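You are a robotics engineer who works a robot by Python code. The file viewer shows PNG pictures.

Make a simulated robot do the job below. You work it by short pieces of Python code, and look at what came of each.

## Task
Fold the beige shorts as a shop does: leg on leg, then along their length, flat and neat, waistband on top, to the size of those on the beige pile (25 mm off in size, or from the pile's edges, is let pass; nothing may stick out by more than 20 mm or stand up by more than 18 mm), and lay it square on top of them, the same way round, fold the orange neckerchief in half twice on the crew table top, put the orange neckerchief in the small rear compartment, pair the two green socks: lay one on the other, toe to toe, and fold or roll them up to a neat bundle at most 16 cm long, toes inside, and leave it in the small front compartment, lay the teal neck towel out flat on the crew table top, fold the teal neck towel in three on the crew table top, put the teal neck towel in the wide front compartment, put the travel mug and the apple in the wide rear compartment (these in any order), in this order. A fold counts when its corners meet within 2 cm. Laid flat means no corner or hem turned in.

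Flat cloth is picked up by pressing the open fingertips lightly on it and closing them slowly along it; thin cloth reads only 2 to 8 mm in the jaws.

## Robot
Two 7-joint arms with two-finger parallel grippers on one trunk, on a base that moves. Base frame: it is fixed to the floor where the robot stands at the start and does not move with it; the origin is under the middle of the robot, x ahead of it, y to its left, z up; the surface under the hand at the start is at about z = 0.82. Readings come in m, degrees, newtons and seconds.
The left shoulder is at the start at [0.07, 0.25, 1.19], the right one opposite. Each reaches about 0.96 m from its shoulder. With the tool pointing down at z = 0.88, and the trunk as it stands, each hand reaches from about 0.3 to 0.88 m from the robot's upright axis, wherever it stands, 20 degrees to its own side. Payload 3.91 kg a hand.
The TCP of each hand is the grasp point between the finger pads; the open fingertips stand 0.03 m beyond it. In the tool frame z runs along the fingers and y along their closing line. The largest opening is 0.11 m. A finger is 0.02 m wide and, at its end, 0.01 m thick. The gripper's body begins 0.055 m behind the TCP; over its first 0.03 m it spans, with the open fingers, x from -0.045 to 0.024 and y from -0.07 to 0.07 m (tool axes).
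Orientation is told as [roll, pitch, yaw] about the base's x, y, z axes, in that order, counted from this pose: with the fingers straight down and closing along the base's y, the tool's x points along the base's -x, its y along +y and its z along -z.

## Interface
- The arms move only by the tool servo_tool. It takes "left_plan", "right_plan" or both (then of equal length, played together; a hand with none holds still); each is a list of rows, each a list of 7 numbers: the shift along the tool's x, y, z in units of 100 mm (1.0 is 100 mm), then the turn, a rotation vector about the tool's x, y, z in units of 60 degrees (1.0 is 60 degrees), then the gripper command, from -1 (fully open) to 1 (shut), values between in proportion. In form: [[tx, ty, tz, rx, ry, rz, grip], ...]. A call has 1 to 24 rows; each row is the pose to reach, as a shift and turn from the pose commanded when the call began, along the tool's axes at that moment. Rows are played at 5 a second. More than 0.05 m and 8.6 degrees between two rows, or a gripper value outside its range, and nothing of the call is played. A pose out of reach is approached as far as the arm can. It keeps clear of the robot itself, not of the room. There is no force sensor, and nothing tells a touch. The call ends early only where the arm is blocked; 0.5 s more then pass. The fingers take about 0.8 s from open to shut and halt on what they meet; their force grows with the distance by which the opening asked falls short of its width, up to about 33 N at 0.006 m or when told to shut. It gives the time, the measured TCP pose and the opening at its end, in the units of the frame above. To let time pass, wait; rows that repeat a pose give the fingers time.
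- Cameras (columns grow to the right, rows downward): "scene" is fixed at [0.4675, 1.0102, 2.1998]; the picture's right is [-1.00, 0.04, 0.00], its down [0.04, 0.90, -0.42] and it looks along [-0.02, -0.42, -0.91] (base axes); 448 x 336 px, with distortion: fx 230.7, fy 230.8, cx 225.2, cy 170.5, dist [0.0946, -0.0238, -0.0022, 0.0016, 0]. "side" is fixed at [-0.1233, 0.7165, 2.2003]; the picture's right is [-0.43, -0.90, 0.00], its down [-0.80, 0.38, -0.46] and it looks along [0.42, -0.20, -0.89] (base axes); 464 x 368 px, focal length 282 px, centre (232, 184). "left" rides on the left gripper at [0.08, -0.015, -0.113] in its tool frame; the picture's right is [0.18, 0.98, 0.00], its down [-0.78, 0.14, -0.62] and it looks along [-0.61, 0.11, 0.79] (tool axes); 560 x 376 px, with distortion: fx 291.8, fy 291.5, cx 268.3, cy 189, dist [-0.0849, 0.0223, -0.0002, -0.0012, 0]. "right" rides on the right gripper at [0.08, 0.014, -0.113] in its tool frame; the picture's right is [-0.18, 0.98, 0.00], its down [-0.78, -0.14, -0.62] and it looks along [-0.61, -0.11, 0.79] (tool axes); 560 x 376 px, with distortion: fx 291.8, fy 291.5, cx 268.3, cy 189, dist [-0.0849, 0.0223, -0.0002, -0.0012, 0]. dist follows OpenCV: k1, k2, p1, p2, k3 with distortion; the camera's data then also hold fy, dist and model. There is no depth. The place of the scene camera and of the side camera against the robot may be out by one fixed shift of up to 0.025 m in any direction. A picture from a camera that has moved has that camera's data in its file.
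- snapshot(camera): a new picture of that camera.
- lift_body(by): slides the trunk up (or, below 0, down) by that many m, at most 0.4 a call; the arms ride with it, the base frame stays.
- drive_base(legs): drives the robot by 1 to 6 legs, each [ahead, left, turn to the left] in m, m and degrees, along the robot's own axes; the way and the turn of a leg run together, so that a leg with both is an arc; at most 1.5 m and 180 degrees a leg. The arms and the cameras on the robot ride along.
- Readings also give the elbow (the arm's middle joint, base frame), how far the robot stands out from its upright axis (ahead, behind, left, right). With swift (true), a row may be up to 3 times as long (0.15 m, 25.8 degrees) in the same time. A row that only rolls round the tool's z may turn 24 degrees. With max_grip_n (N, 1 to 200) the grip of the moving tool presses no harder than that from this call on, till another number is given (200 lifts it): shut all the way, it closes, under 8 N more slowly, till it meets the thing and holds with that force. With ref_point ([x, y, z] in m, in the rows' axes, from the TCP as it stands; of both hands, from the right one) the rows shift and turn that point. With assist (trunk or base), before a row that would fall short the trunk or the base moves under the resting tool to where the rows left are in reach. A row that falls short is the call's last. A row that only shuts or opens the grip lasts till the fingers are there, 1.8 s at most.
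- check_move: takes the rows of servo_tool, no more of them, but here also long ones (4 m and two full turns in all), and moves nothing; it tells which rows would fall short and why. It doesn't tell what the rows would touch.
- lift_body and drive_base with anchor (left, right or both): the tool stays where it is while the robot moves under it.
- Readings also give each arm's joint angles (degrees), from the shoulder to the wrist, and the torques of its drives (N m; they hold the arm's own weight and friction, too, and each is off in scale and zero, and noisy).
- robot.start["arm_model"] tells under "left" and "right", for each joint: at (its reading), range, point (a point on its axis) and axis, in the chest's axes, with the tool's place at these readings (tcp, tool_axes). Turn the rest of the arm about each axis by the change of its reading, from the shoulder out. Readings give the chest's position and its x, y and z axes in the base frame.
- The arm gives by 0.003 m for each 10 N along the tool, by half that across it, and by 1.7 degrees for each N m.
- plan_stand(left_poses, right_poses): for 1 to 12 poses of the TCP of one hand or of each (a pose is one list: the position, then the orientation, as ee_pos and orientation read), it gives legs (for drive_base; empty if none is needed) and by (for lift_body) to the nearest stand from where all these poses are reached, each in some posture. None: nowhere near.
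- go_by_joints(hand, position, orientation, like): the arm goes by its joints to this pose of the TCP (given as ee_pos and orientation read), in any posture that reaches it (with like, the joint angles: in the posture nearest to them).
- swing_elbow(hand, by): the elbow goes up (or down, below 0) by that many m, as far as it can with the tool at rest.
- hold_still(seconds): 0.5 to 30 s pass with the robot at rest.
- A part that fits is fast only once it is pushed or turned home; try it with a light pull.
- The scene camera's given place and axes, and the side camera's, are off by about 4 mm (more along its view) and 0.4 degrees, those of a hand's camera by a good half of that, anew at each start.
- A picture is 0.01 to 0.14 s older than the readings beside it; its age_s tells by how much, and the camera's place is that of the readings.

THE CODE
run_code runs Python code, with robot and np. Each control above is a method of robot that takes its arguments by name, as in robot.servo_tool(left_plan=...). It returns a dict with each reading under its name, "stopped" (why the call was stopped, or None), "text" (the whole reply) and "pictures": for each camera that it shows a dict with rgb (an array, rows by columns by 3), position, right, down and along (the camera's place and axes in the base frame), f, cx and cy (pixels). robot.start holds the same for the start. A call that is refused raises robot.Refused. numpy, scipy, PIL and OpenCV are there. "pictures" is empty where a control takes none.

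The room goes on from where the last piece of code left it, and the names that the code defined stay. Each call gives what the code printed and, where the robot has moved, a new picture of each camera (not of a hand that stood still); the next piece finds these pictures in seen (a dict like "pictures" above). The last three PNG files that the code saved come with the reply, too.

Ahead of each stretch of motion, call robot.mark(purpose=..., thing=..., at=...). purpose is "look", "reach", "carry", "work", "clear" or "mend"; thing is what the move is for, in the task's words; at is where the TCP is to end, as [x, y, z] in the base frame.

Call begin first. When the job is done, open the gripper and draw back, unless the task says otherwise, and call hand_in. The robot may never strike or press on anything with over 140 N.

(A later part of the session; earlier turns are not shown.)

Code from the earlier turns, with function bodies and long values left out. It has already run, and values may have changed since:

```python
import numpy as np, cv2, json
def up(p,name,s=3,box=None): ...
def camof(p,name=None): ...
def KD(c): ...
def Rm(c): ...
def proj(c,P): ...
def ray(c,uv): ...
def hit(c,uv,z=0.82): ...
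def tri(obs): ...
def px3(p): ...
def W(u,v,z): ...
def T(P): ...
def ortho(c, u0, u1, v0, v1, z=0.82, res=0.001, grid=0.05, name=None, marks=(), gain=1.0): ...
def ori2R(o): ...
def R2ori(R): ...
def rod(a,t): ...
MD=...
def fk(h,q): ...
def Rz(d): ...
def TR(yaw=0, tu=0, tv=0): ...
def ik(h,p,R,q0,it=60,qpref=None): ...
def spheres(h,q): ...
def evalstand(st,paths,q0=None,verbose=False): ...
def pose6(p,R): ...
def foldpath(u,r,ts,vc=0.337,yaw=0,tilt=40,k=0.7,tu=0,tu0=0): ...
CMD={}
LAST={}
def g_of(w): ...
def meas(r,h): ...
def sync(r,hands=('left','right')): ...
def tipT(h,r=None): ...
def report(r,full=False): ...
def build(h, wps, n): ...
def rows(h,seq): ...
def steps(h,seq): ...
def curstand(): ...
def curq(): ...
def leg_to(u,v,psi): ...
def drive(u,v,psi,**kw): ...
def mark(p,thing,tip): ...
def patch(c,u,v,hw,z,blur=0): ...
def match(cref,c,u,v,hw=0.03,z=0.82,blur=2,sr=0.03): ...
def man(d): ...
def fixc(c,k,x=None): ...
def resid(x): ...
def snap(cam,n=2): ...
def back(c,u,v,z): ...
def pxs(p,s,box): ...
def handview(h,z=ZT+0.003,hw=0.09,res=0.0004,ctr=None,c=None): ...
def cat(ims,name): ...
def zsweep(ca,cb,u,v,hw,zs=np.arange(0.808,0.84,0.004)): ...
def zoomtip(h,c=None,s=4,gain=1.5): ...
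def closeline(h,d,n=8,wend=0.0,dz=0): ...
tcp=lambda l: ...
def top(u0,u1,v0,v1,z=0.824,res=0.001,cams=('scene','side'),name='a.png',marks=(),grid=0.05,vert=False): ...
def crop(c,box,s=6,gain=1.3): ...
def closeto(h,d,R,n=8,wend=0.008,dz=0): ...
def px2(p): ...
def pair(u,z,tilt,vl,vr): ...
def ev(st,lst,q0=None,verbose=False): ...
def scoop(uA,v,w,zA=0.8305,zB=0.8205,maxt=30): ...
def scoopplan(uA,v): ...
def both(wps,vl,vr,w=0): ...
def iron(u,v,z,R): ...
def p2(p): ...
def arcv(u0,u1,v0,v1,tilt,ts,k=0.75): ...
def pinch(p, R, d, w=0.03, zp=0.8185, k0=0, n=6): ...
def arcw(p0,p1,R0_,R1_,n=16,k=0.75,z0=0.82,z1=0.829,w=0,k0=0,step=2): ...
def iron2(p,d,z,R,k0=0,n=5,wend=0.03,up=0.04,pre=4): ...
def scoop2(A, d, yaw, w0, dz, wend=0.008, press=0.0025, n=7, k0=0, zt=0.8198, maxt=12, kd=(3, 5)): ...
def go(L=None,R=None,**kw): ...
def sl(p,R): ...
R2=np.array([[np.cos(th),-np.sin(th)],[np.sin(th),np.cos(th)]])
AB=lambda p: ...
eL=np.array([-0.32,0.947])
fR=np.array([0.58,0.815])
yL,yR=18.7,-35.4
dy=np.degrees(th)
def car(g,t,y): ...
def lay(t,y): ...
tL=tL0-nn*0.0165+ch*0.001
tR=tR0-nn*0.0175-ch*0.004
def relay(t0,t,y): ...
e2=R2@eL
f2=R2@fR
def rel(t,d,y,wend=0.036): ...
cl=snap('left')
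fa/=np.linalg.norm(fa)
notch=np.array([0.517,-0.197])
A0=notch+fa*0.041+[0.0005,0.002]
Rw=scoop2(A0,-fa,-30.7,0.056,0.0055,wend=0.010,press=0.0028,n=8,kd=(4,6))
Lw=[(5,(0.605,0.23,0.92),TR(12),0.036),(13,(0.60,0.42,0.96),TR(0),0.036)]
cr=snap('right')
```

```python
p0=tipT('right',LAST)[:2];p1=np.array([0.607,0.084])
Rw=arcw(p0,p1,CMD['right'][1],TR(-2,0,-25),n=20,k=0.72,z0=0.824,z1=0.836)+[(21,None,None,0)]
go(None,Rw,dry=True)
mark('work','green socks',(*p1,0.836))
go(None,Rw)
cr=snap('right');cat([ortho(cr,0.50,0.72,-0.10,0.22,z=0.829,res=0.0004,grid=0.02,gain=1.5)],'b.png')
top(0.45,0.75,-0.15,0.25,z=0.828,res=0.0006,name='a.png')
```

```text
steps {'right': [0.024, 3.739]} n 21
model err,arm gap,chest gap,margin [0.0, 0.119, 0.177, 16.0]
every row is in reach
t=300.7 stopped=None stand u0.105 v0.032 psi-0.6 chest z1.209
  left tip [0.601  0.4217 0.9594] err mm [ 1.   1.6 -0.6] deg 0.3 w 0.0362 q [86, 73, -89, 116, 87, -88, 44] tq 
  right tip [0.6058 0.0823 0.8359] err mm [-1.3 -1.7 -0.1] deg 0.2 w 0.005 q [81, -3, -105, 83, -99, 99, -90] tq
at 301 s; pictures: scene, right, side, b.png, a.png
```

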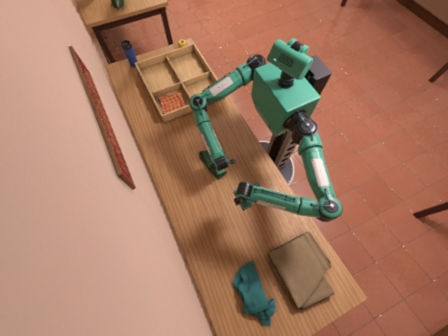

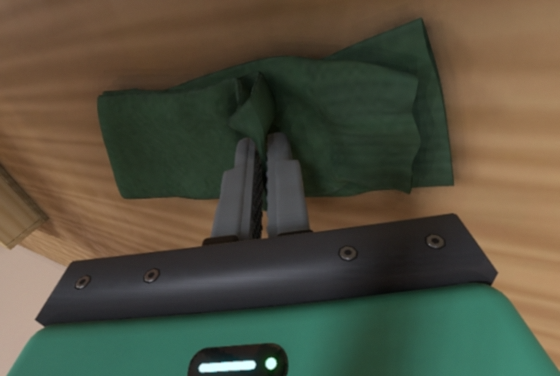

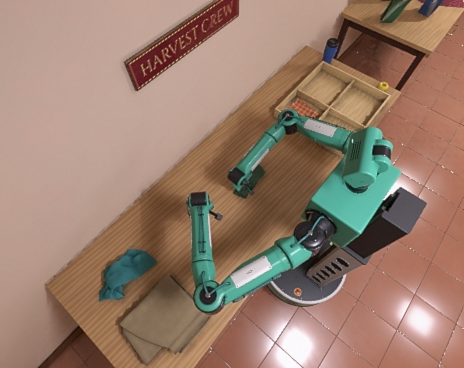

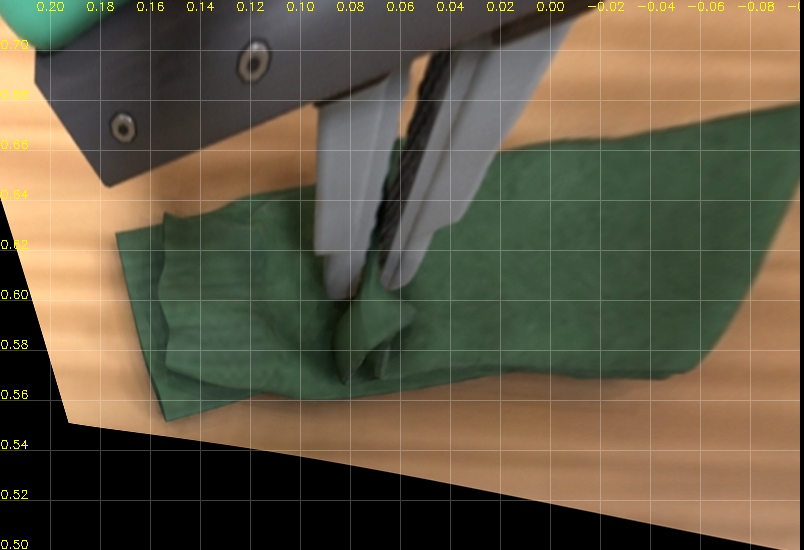

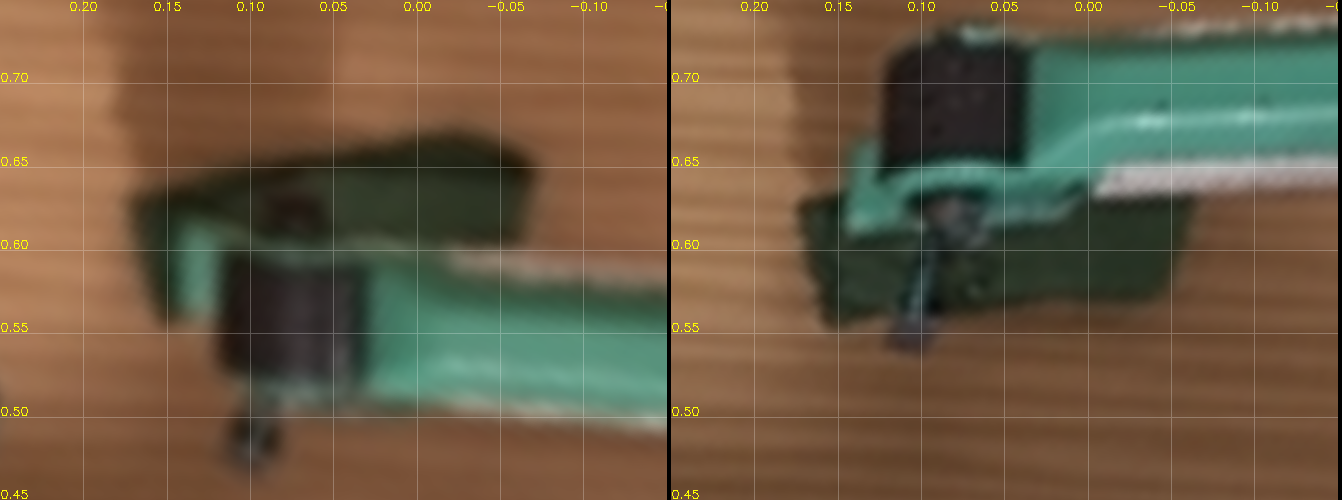

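```python
u_=0.607
Rw=[(2,(u_,0.089,0.837),TR(-2,0,-17),0.016),(5,(u_,0.100,0.8375),TR(-2,0,-4),0.04),(8,(u_,0.128,0.838),TR(-2,0,0),0.04),(11,(u_,0.155,0.846),TR(-2,0,0),0.04),(14,(u_,0.15,0.885),TR(-2,0,0),0.045),(20,(0.612,0.03,0.905),TR(5,0,0),0.06)]
mark('clear','green socks',(0.612,0.03,0.905))
go(None,Rw)
cr=snap('right');cat([ortho(cr,0.50,0.72,-0.10,0.22,z=0.83,res=0.0004,grid=0.02,gain=1.5)],'b.png')
top(0.45,0.75,-0.15,0.25,z=0.828,res=0.0006,name='a.png')
```

```text
t=305.5 stopped=None stand u0.105 v0.032 psi-0.6 chest z1.210
  left tip [0.6009 0.4215 0.9595] err mm [ 0.9  1.5 -0.5] deg 0.3 w 0.0362 q [85, 73, -89, 116, 87, -88, 44] tq 
  right tip [0.6094 0.028  0.9024] err mm [-2.9 -2.1 -2.6] deg 0.6 w 0.0597 q [83, 20, -95, 105, -99, 85, -100] tq
at 305 s; pictures: scene, right, side, b.png, a.png
```

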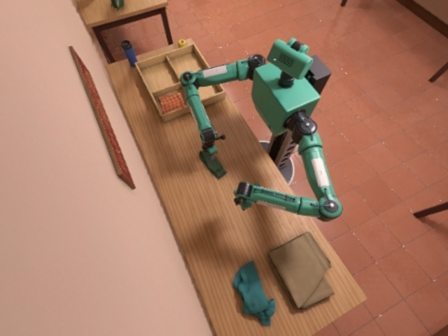

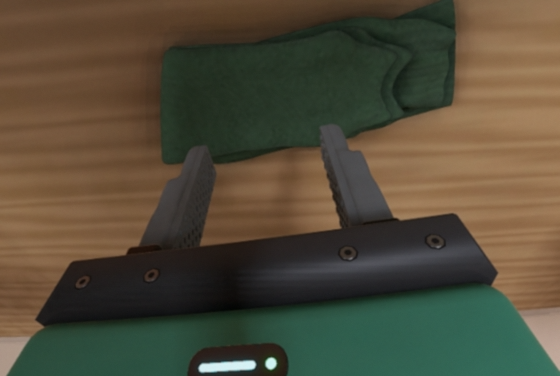

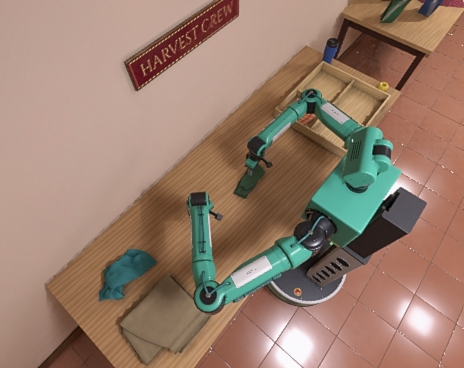

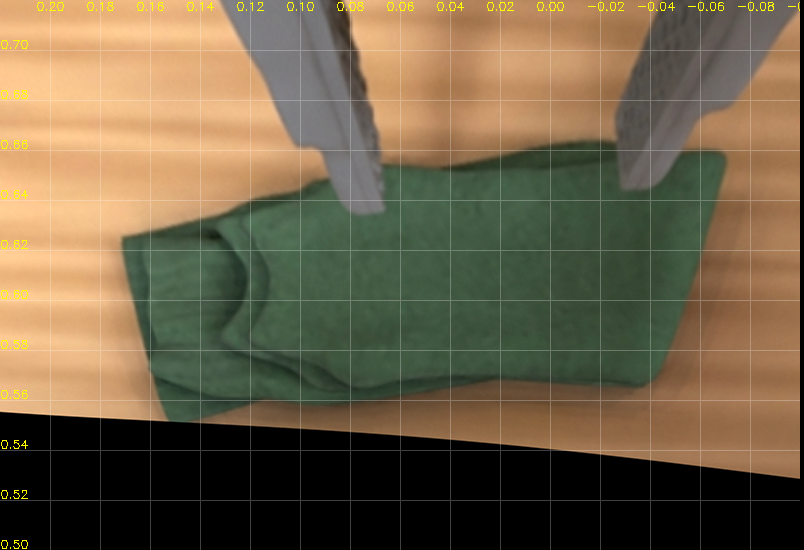

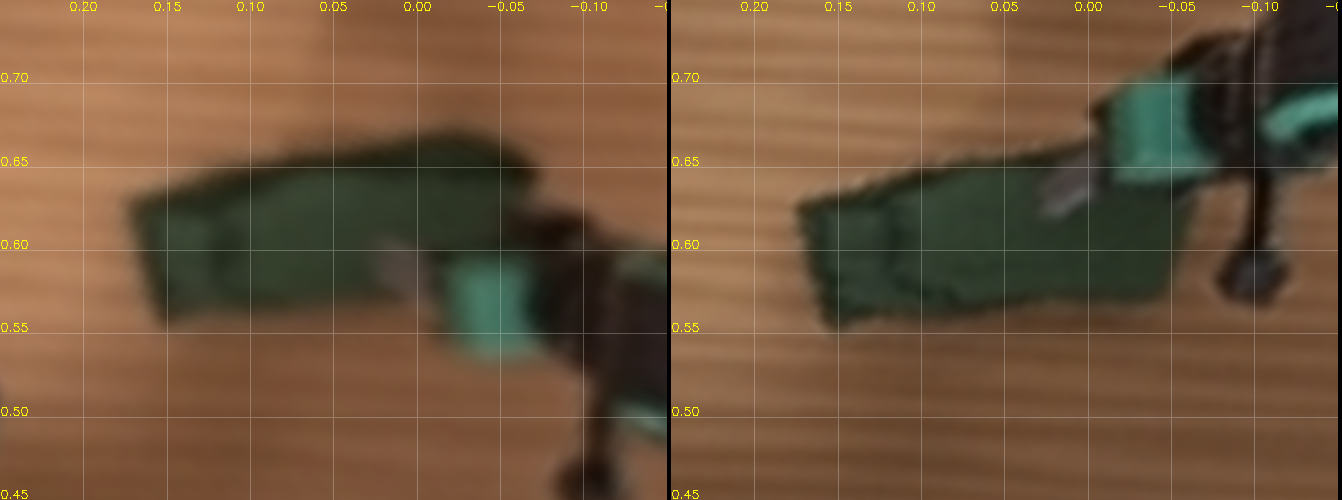

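```python
fb=np.array([0.14,0.99]);A1=np.array([0.611,-0.053])+fb*0.033+[0.001,0.001]
Rw=scoop2(A1,-fb,-8,0.056,0.0095,wend=0.016,press=0.003,n=8,kd=(7,10),maxt=14)
Rw=[(4,(Rw[0][1][0],Rw[0][1][1]+0.006,0.872),Rw[0][2],0.056)]+Rw
go(None,Rw,dry=True)
mark('reach','green socks',(*A1,0.824))
go(None,Rw)
cr=snap('right');cat([crop(cr,(150,10,480,200),3,2.2)],'b.png')
```

```text
steps {'right': [0.026, 5.426]} n 20
model err,arm gap,chest gap,margin [0.0, 0.264, 0.253, 28.0]
every row is in reach
t=314.6 stopped=None stand u0.105 v0.032 psi-0.6 chest z1.210
  left tip [0.6009 0.4217 0.9596] err mm [ 0.8  1.6 -0.4] deg 0.3 w 0.0362 q [85, 73, -89, 116, 87, -87, 44] tq 
  right tip [ 0.6158 -0.0282  0.8265] err mm [ 0.  -1.5  2. ] deg 0.6 w 0.0079 q [72, 35, -94, 109, -108, 67, -97] tq
at 315 s; pictures: scene, right, side, b.png
```

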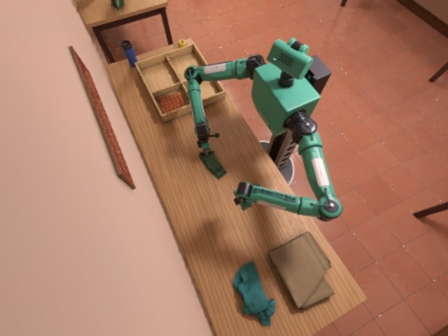

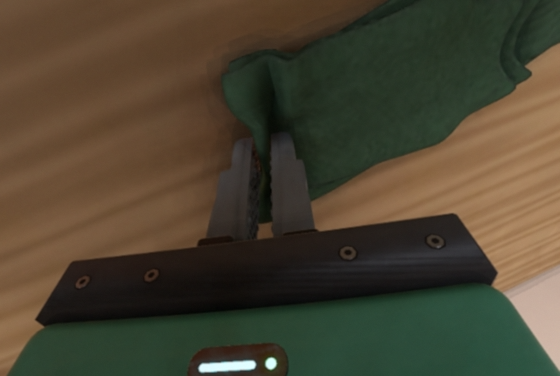

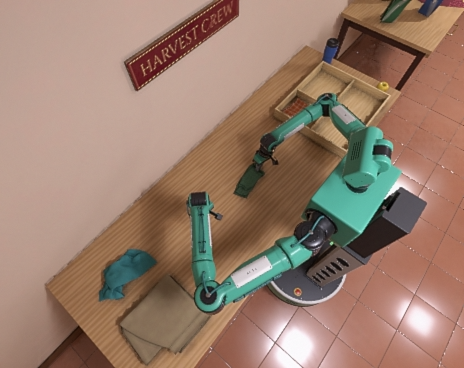

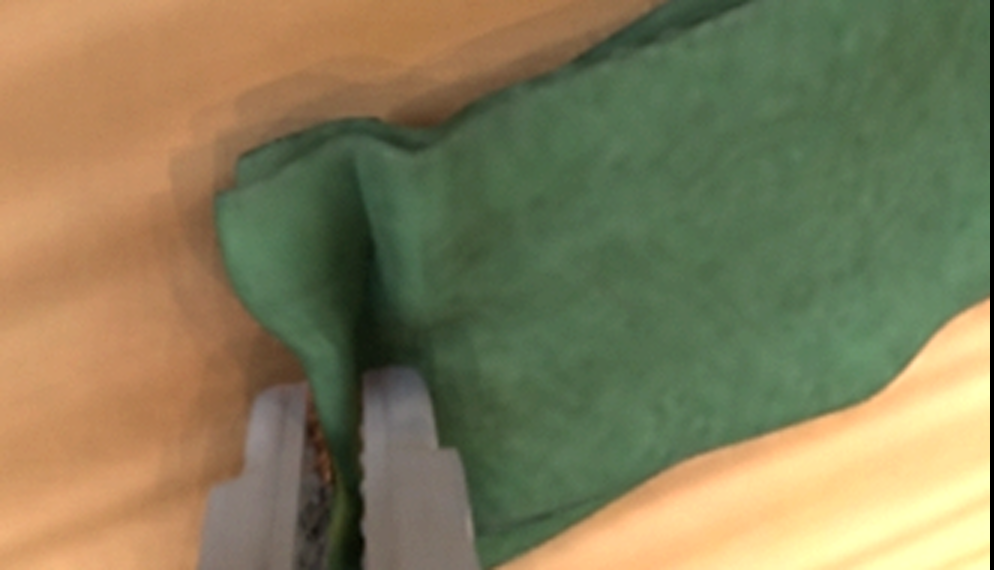

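```python
p0=tipT('right',LAST)[:2];p1=np.array([0.598,0.130])
Rw=arcw(p0,p1,CMD['right'][1],TR(18,8,-25),n=18,k=0.62,z0=0.827,z1=0.845)+[(19,None,None,0)]
go(None,Rw,dry=True)
mark('work','green socks',(*p1,0.845))
go(None,Rw)
cr=snap('right');cat([ortho(cr,0.50,0.72,-0.04,0.22,z=0.835,res=0.0004,grid=0.02,gain=1.5)],'b.png')
top(0.45,0.75,-0.15,0.25,z=0.83,res=0.0006,name='a.png')
```

```text
steps {'right': [0.017, 4.182]} n 19
model err,arm gap,chest gap,margin [0.0, 0.078, 0.222, 13.0]
every row is in reach
t=318.5 stopped=None stand u0.105 v0.032 psi-0.6 chest z1.209
  left tip [0.6011 0.4221 0.9593] err mm [ 1.   2.1 -0.7] deg 0.3 w 0.0362 q [86, 73, -89, 116, 87, -88, 44] tq 
  right tip [0.5972 0.1279 0.8456] err mm [-0.9 -2.   0.5] deg 0.4 w 0.0078 q [82, -9, -107, 83, -103, 99, -104] tq
at 319 s; pictures: scene, right, side, b.png, a.png
```

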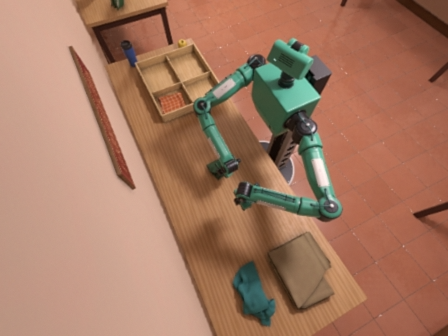

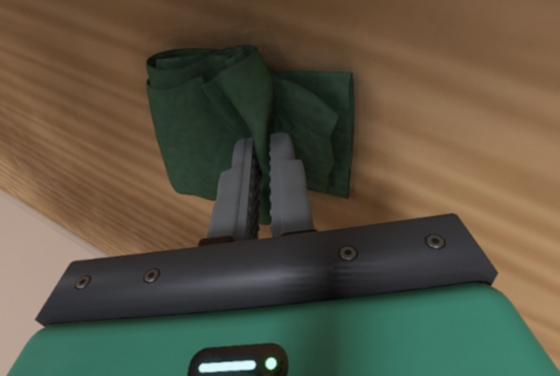

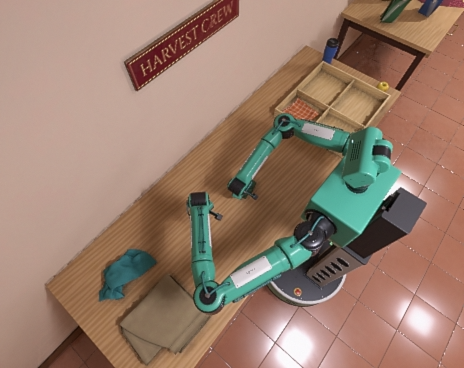

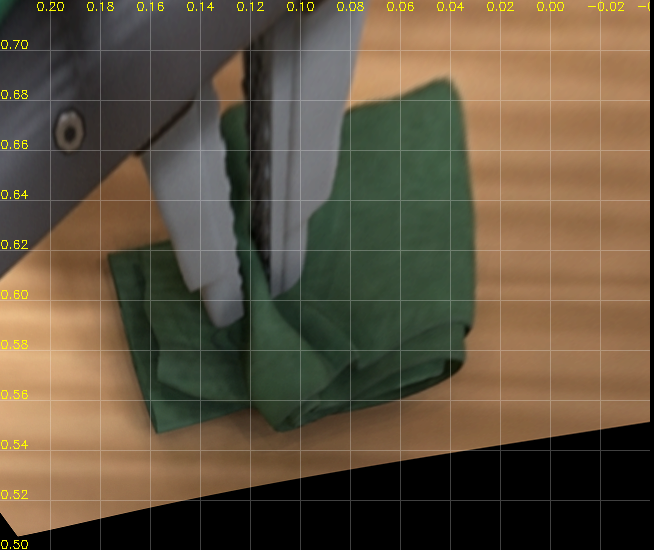

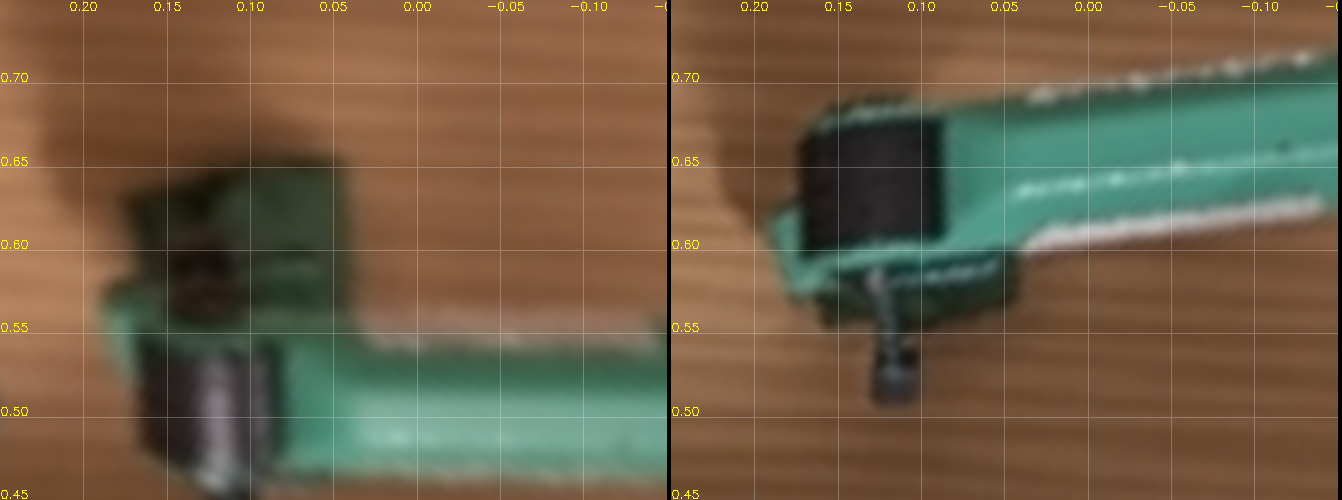

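```python
dd=np.array([-np.sin(np.radians(15)),np.cos(np.radians(15))]);q=lambda s,z:(*(p1+dd*s),z)
Rw=[(2,q(0.008,0.846),TR(17,5,-18),0.02),(5,q(0.02,0.847),TR(15,1,-5),0.044),(8,q(0.042,0.846),TR(14),0.046),(11,q(0.064,0.85),TR(13),0.048),(15,q(0.055,0.895),TR(12),0.06)]
mark('clear','green socks',q(0.055,0.895))
go(None,Rw)
cr=snap('right');cat([ortho(cr,0.50,0.72,-0.04,0.24,z=0.835,res=0.0004,grid=0.02,gain=1.5)],'b.png')
top(0.45,0.75,-0.15,0.25,z=0.83,res=0.0006,name='a.png')
```

```text
t=322.0 stopped=None stand u0.105 v0.032 psi-0.6 chest z1.209
  left tip [0.6011 0.4218 0.9594] err mm [ 1.1  1.7 -0.6] deg 0.3 w 0.0362 q [86, 73, -89, 116, 87, -88, 44] tq 
  right tip [0.5842 0.1821 0.8964] err mm [ 0.3 -1.1  1.4] deg 0.2 w 0.0595 q [81, -1, -94, 90, -99, 86, -100] tq
at 322 s; pictures: scene, right, side, b.png, a.png
```

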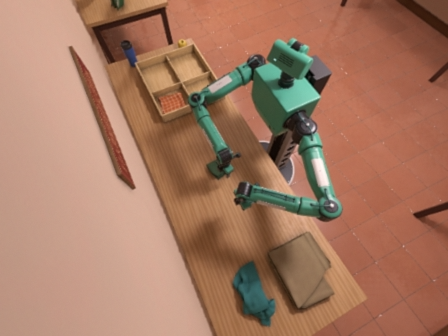

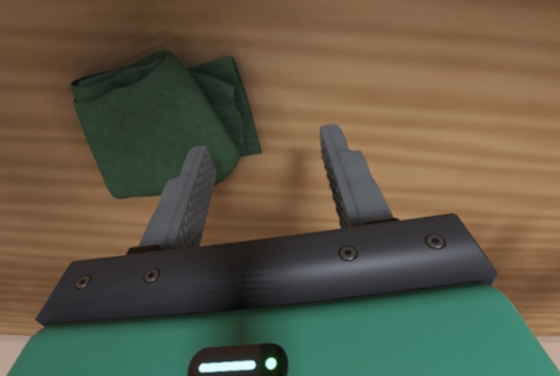

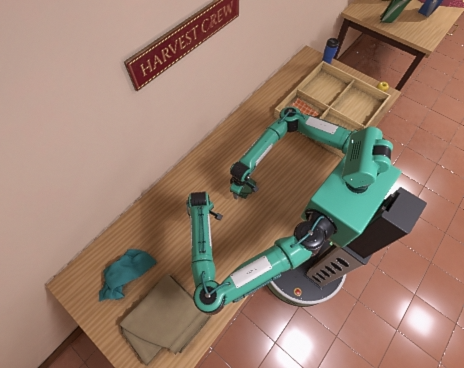

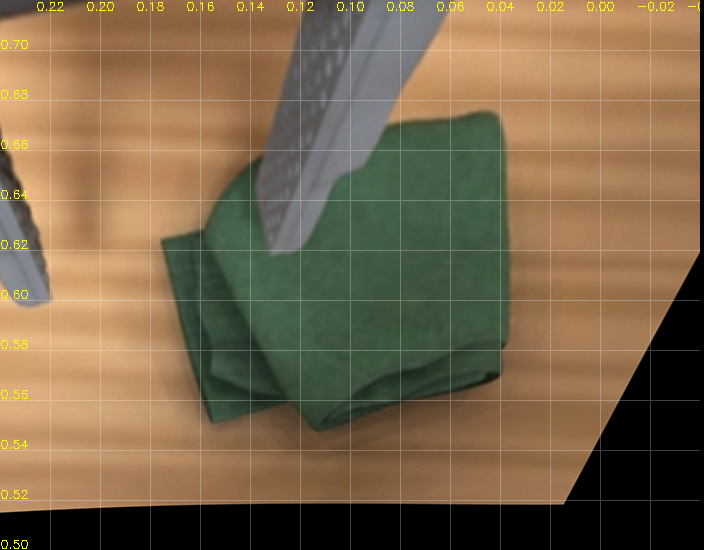

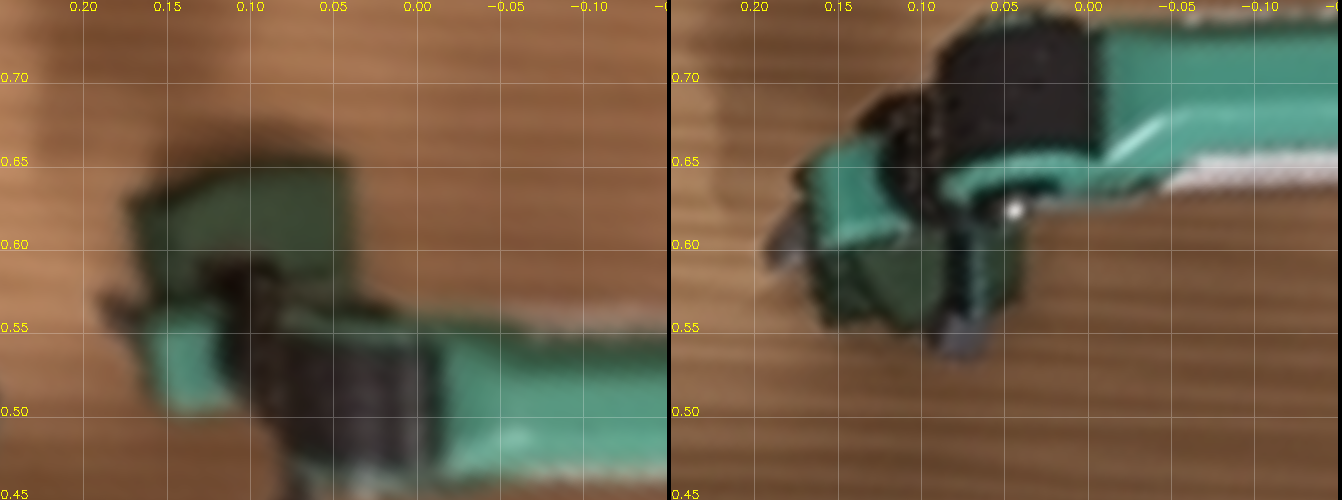

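```python
print(tipT('right'),tipT('left'),CMD['right'][2])
cr=snap('right');print(T(cr['position']))
cat([crop(cr,(50,30,290,215),5,2.0)],'b.png')
cs=snap('scene',4);cd=snap('side',4)
cat([ortho(c,0.52,0.70,0.0,0.2,z=0.85,res=0.0004,grid=0.02,gain=1.6) for c in(cr,cs,cd)],'a.png')
```

```text
[0.5838 0.1831 0.895 ] [0.6  0.42 0.96] 0.06
[0.5031 0.1772 1.0367]
at 322 s; pictures: b.png, a.png
```

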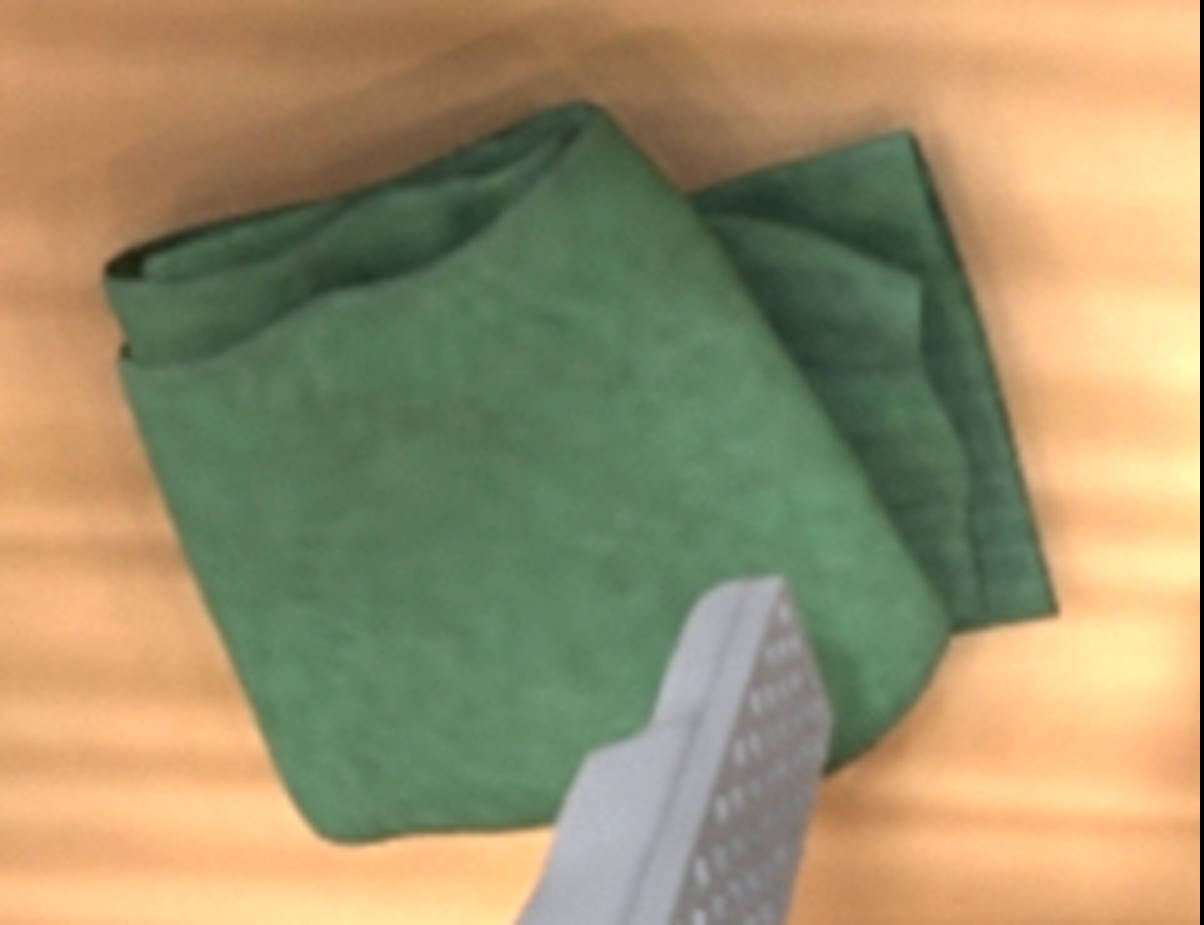

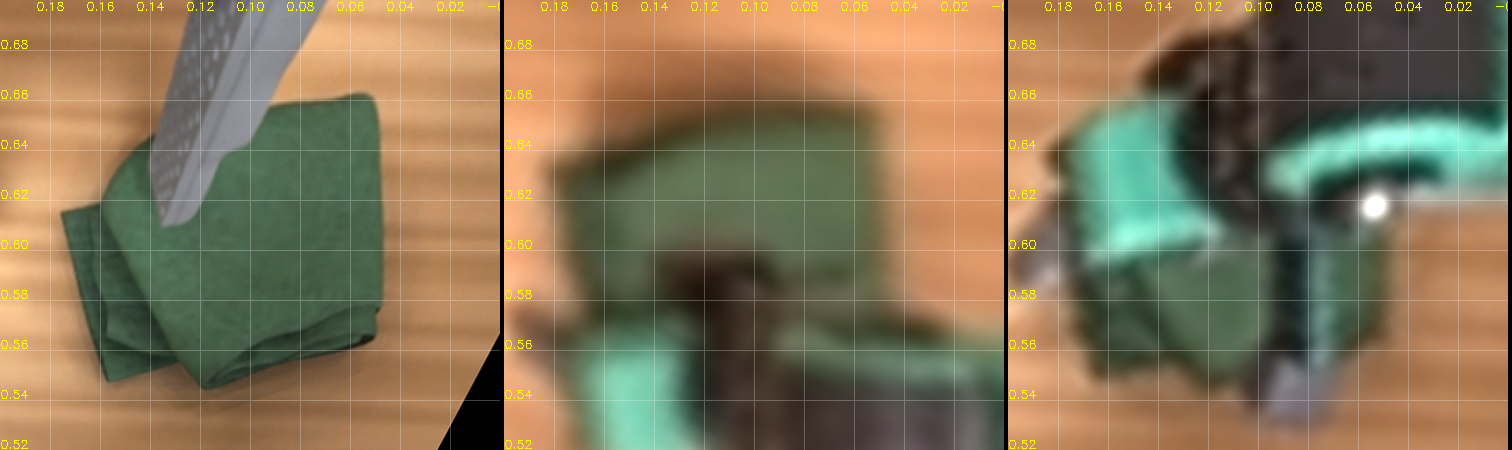

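```python
A2=np.array([0.611,0.081])
Rw=scoop2(A2,(0,-1),0,0.058,0.016,wend=0.022,press=0.003,n=8,kd=(9,12),maxt=20)
p=Rw[0][1]
Rw=[(5,(p[0]-0.003,p[1]+0.012,0.885),TR(2,0,12),0.058)]+Rw
go(None,Rw,dry=True)
mark('reach','green socks',(*A2,0.828))
go(None,Rw)
cr=snap('right');cat([crop(cr,(150,10,480,210),3,2.2)],'b.png')
```

```text
steps {'right': [0.033, 3.837]} n 22
model err,arm gap,chest gap,margin [0.0, 0.12, 0.231, 24.0]
every row is in reach
t=326.9 stopped=None stand u0.105 v0.032 psi-0.6 chest z1.209
  left tip [0.6005 0.4214 0.9598] err mm [ 0.5  1.3 -0.2] deg 0.3 w 0.0362 q [85, 73, -89, 116, 87, -87, 44] tq 
  right tip [0.6112 0.0695 0.8334] err mm [ 0.  -1.3  4.3] deg 0.5 w 0.0108 q [70, 25, -91, 103, -106, 65, -102] tq
at 327 s; pictures: scene, right, side, b.png
```

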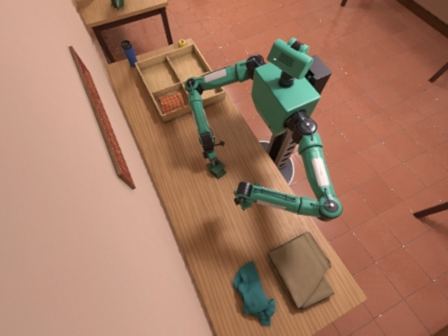

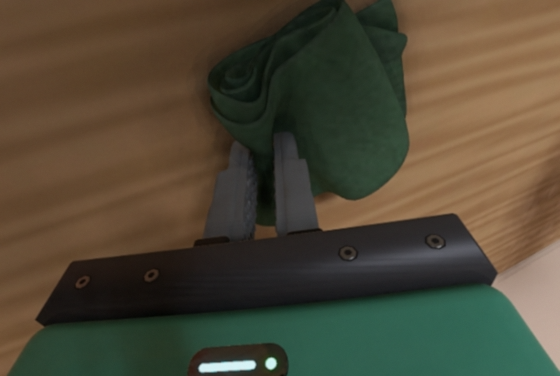

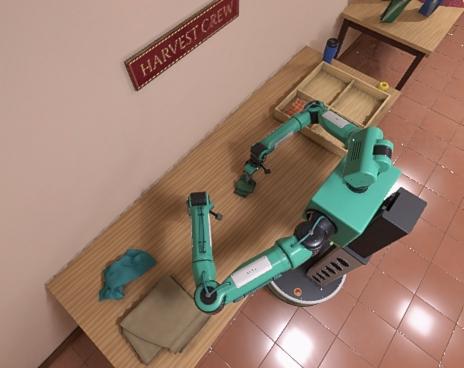

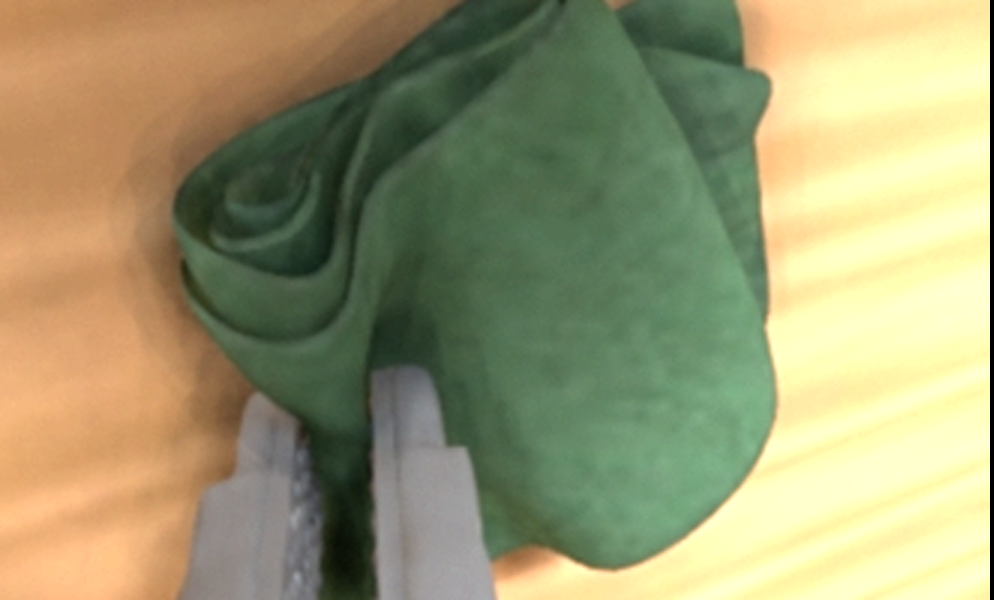

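```python
Rw=[(4,(0.608,0.072,0.885),TR(0,0,20),0),(9,(0.575,-0.02,0.975),TR(-3,0,20),0),(15,(0.49,-0.25,1.015),TR(-8,0,20),0),(21,(0.425,-0.47,1.015),TR(-10,0,18),0),(25,(0.415,-0.535,0.99),TR(-10,0,16),0),(26,None,None,0)]
go(None,Rw,dry=True)
print(evalstand(curstand(),{'right':tcp([(W(0.415,-0.535,0.99),TR(-10,0,16)),(W(0.41,-0.56,0.85),TR(-10,0,12)),(W(0.41,-0.6,0.85),TR(-10,0,0))])},curq(),verbose=True))
```

```text
steps {'right': [0.046, 0.97]} n 26
model err,arm gap,chest gap,margin [0.0, 0.245, 0.181, 4.0]
every row is in reach
0 right [  77.  111.  -83.  115.  -72.   83. -168.] 0.0
1 right [ 108.  110. -125.  110.  -90.   76. -170.] 0.0038
2 right [ 106.  110. -123.  111. -102.   76. -167.] 0.0
(np.float64(0.0038), 9, np.float64(0.408), np.float64(2.0))
at 327 s; pictures: scene, side
```

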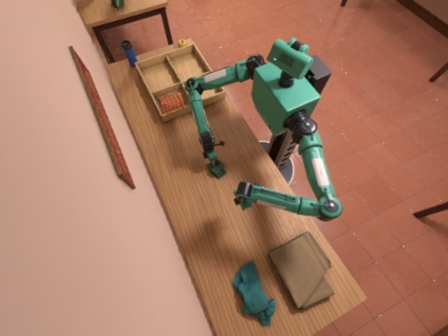

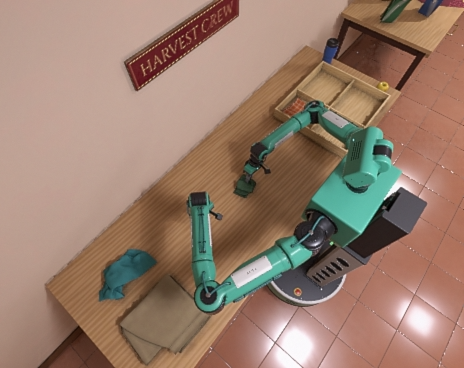

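```python
print(MD['right']['rg'])
def TL(yaw,t): a=np.radians(yaw);return TR(yaw,-t*np.sin(a),t*np.cos(a))   # fingers lean by t along the closing line
Rw=[(4,(0.608,0.072,0.885),TL(0,20),0),(9,(0.585,-0.02,0.975),TL(-15,20),0),(15,(0.52,-0.25,1.015),TL(-48,20),0),(21,(0.445,-0.46,1.015),TL(-80,18),0),(25,(0.42,-0.52,0.99),TL(-90,16),0),(26,None,None,0)]
go(None,Rw,dry=True)
print(evalstand(curstand(),{'right':tcp([(W(0.42,-0.52,0.99),TL(-90,16)),(W(0.39,-0.52,0.85),TL(-90,12)),(W(0.35,-0.52,0.85),TL(-90,0)),(W(0.35,-0.52,0.95),TL(-90,0))])},curq(),verbose=True))
```

```text
[[ -66.  170.]
 [ -23.  147.]
 [-147.  147.]
 [   2.  144.]
 [-164.  164.]
 [-115.  115.]
 [-172.  172.]]
steps {'right': [0.045, 6.017]} n 26
model err,arm gap,chest gap,margin [0.0, 0.245, 0.173, 4.0]
every row is in reach
0 right [ 73. 119. -81. 131. -91.  65. -77.] 0.0
1 right [  67.  113. -101.  127. -108.   48.  -70.] 0.0
2 right [  65.  112.  -98.  127. -103.   59.  -73.] 0.0
3 right [ 69. 119. -84. 131. -91.  73. -78.] 0.0
(np.float64(0.0), 9, np.float64(0.296), np.float64(13.0))
at 327 s; pictures: scene, side
```

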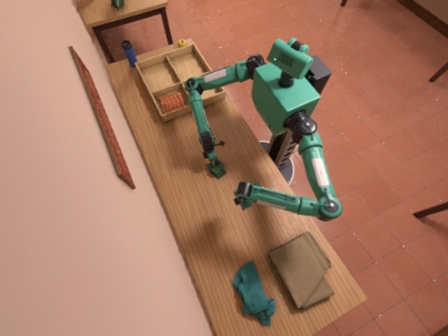

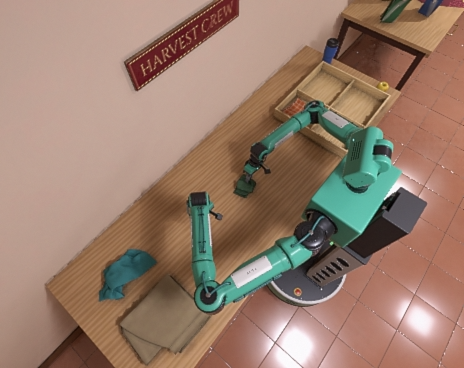

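```python
Rw=[(4,(0.608,0.072,0.885),TL(0,20),0),(9,(0.595,-0.02,0.975),TL(-15,20),0),(15,(0.555,-0.25,1.015),TL(-48,20),0),(21,(0.46,-0.465,1.015),TL(-80,18),0),(25,(0.42,-0.525,0.99),TL(-90,16),0),(26,None,None,0)]
mark('carry','green socks',(0.42,-0.525,0.99))
go(None,Rw)
cr=snap('right');cat([crop(cr,(100,0,500,240),3,1.8)],'b.png')
cs=snap('scene',3);cd=snap('side',3)
def around(c,P,r=40,s=8,g=1.4):
    x,y=proj(c,W(*P)).round().astype(int).ravel()[:2];return crop(c,(max(0,x-r),max(0,y-r),x+r,y+r),s,g)
cat([around(c,(0.43,-0.525,0.92)) for c in(cs,cd)],'a.png')
```

```text
t=333.6 stopped=None stand u0.105 v0.032 psi-0.6 chest z1.214
  left tip [0.6006 0.4208 0.96  ] err mm [0.5 0.6 0. ] deg 0.4 w 0.0362 q [85, 73, -89, 116, 87, -87, 44] tq 
  right tip [ 0.4187 -0.5263  0.9881] err mm [-1.4 -1.5 -1.9] deg 0.3 w 0.009 q [78, 120, -85, 130, -92, 66, -80] tq
at 334 s; pictures: scene, right, side, b.png, a.png
```

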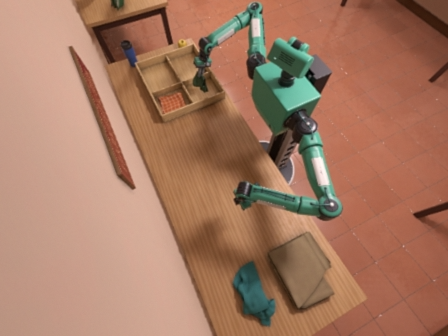

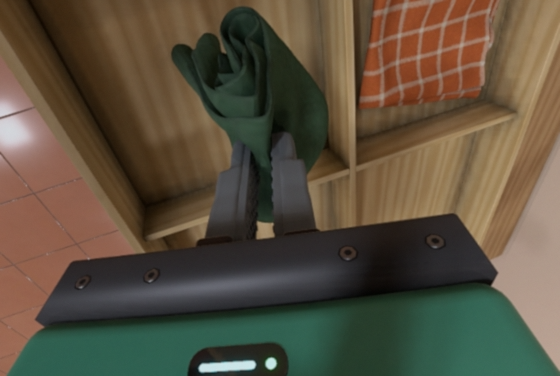

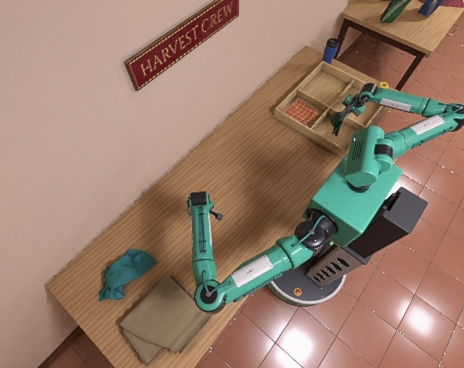

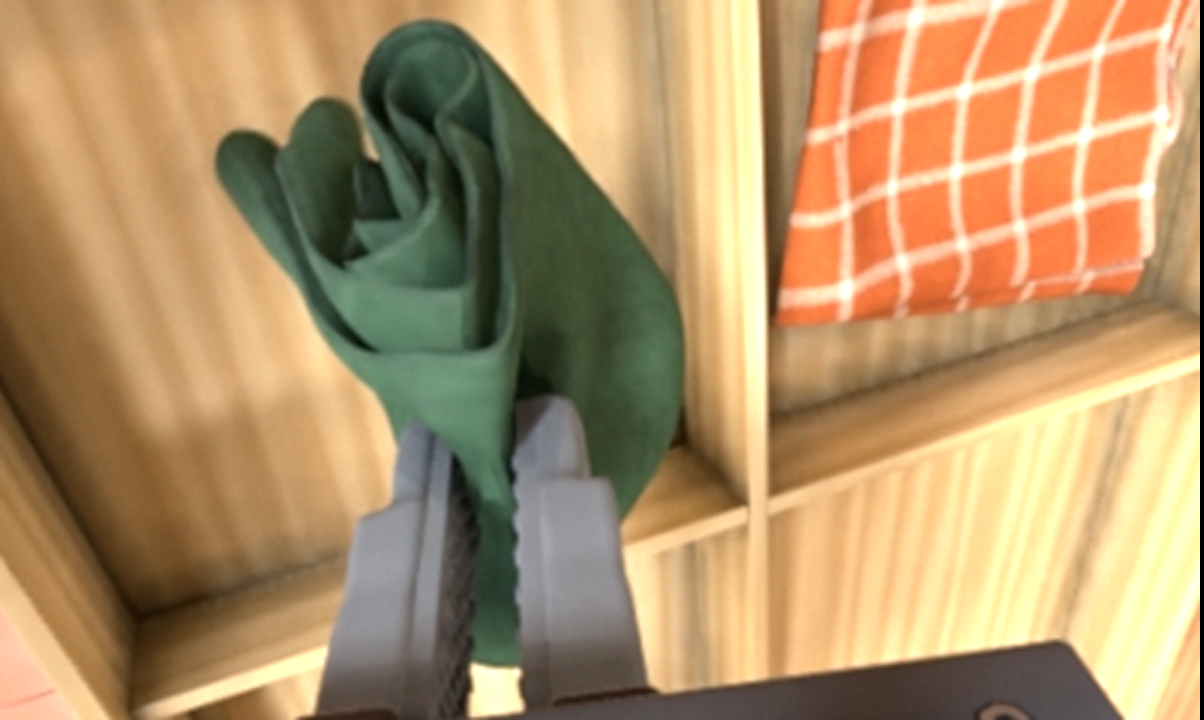

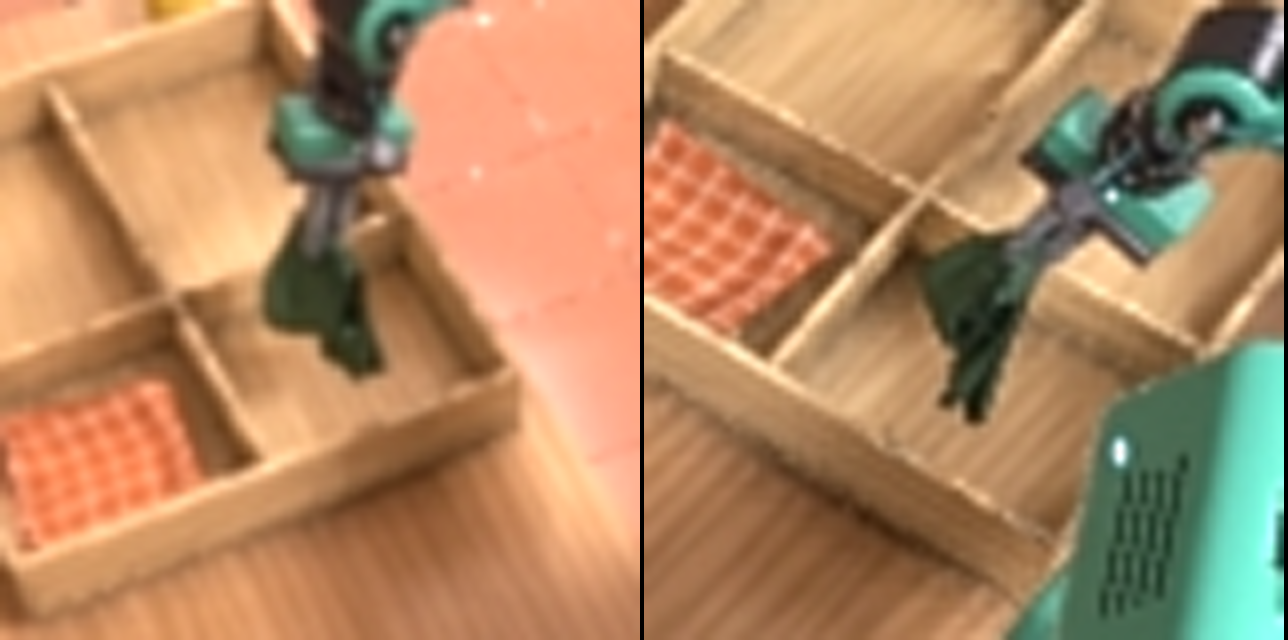

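```python
v_=-0.527
Rw=[(4,(0.452,v_,0.968),TL(-90,30),0),(8,(0.447,v_,0.93),TL(-90,33),0),(12,(0.42,v_,0.895),TL(-90,29),0),(16,(0.398,v_,0.868),TL(-90,22),0),(20,(0.386,v_,0.848),TL(-90,15),0),(21,None,None,0)]
go(None,Rw,dry=True)
mark('carry','green socks',(0.386,v_,0.848))
go(None,Rw)
cr=snap('right');cat([crop(cr,(100,0,500,240),3,1.8)],'b.png')
cs=snap('scene',3);cd=snap('side',3)
cat([around(c,(0.43,-0.525,0.86)) for c in(cs,cd)],'a.png')
```

```text
steps {'right': [0.011, 4.305]} n 21
model err,arm gap,chest gap,margin [0.0, 0.38, 0.3, 13.0]
every row is in reach
t=338.1 stopped=None stand u0.105 v0.032 psi-0.6 chest z1.210
  left tip [0.6005 0.4212 0.9597] err mm [ 0.4  1.1 -0.3] deg 0.4 w 0.0362 q [85, 73, -89, 116, 87, -87, 44] tq 
  right tip [ 0.3869 -0.5281  0.8484] err mm [ 0.5 -1.1  0.3] deg 0.8 w 0.009 q [74, 117, -108, 127, -109, 44, -75] tq
at 338 s; pictures: scene, right, side, b.png, a.png
```

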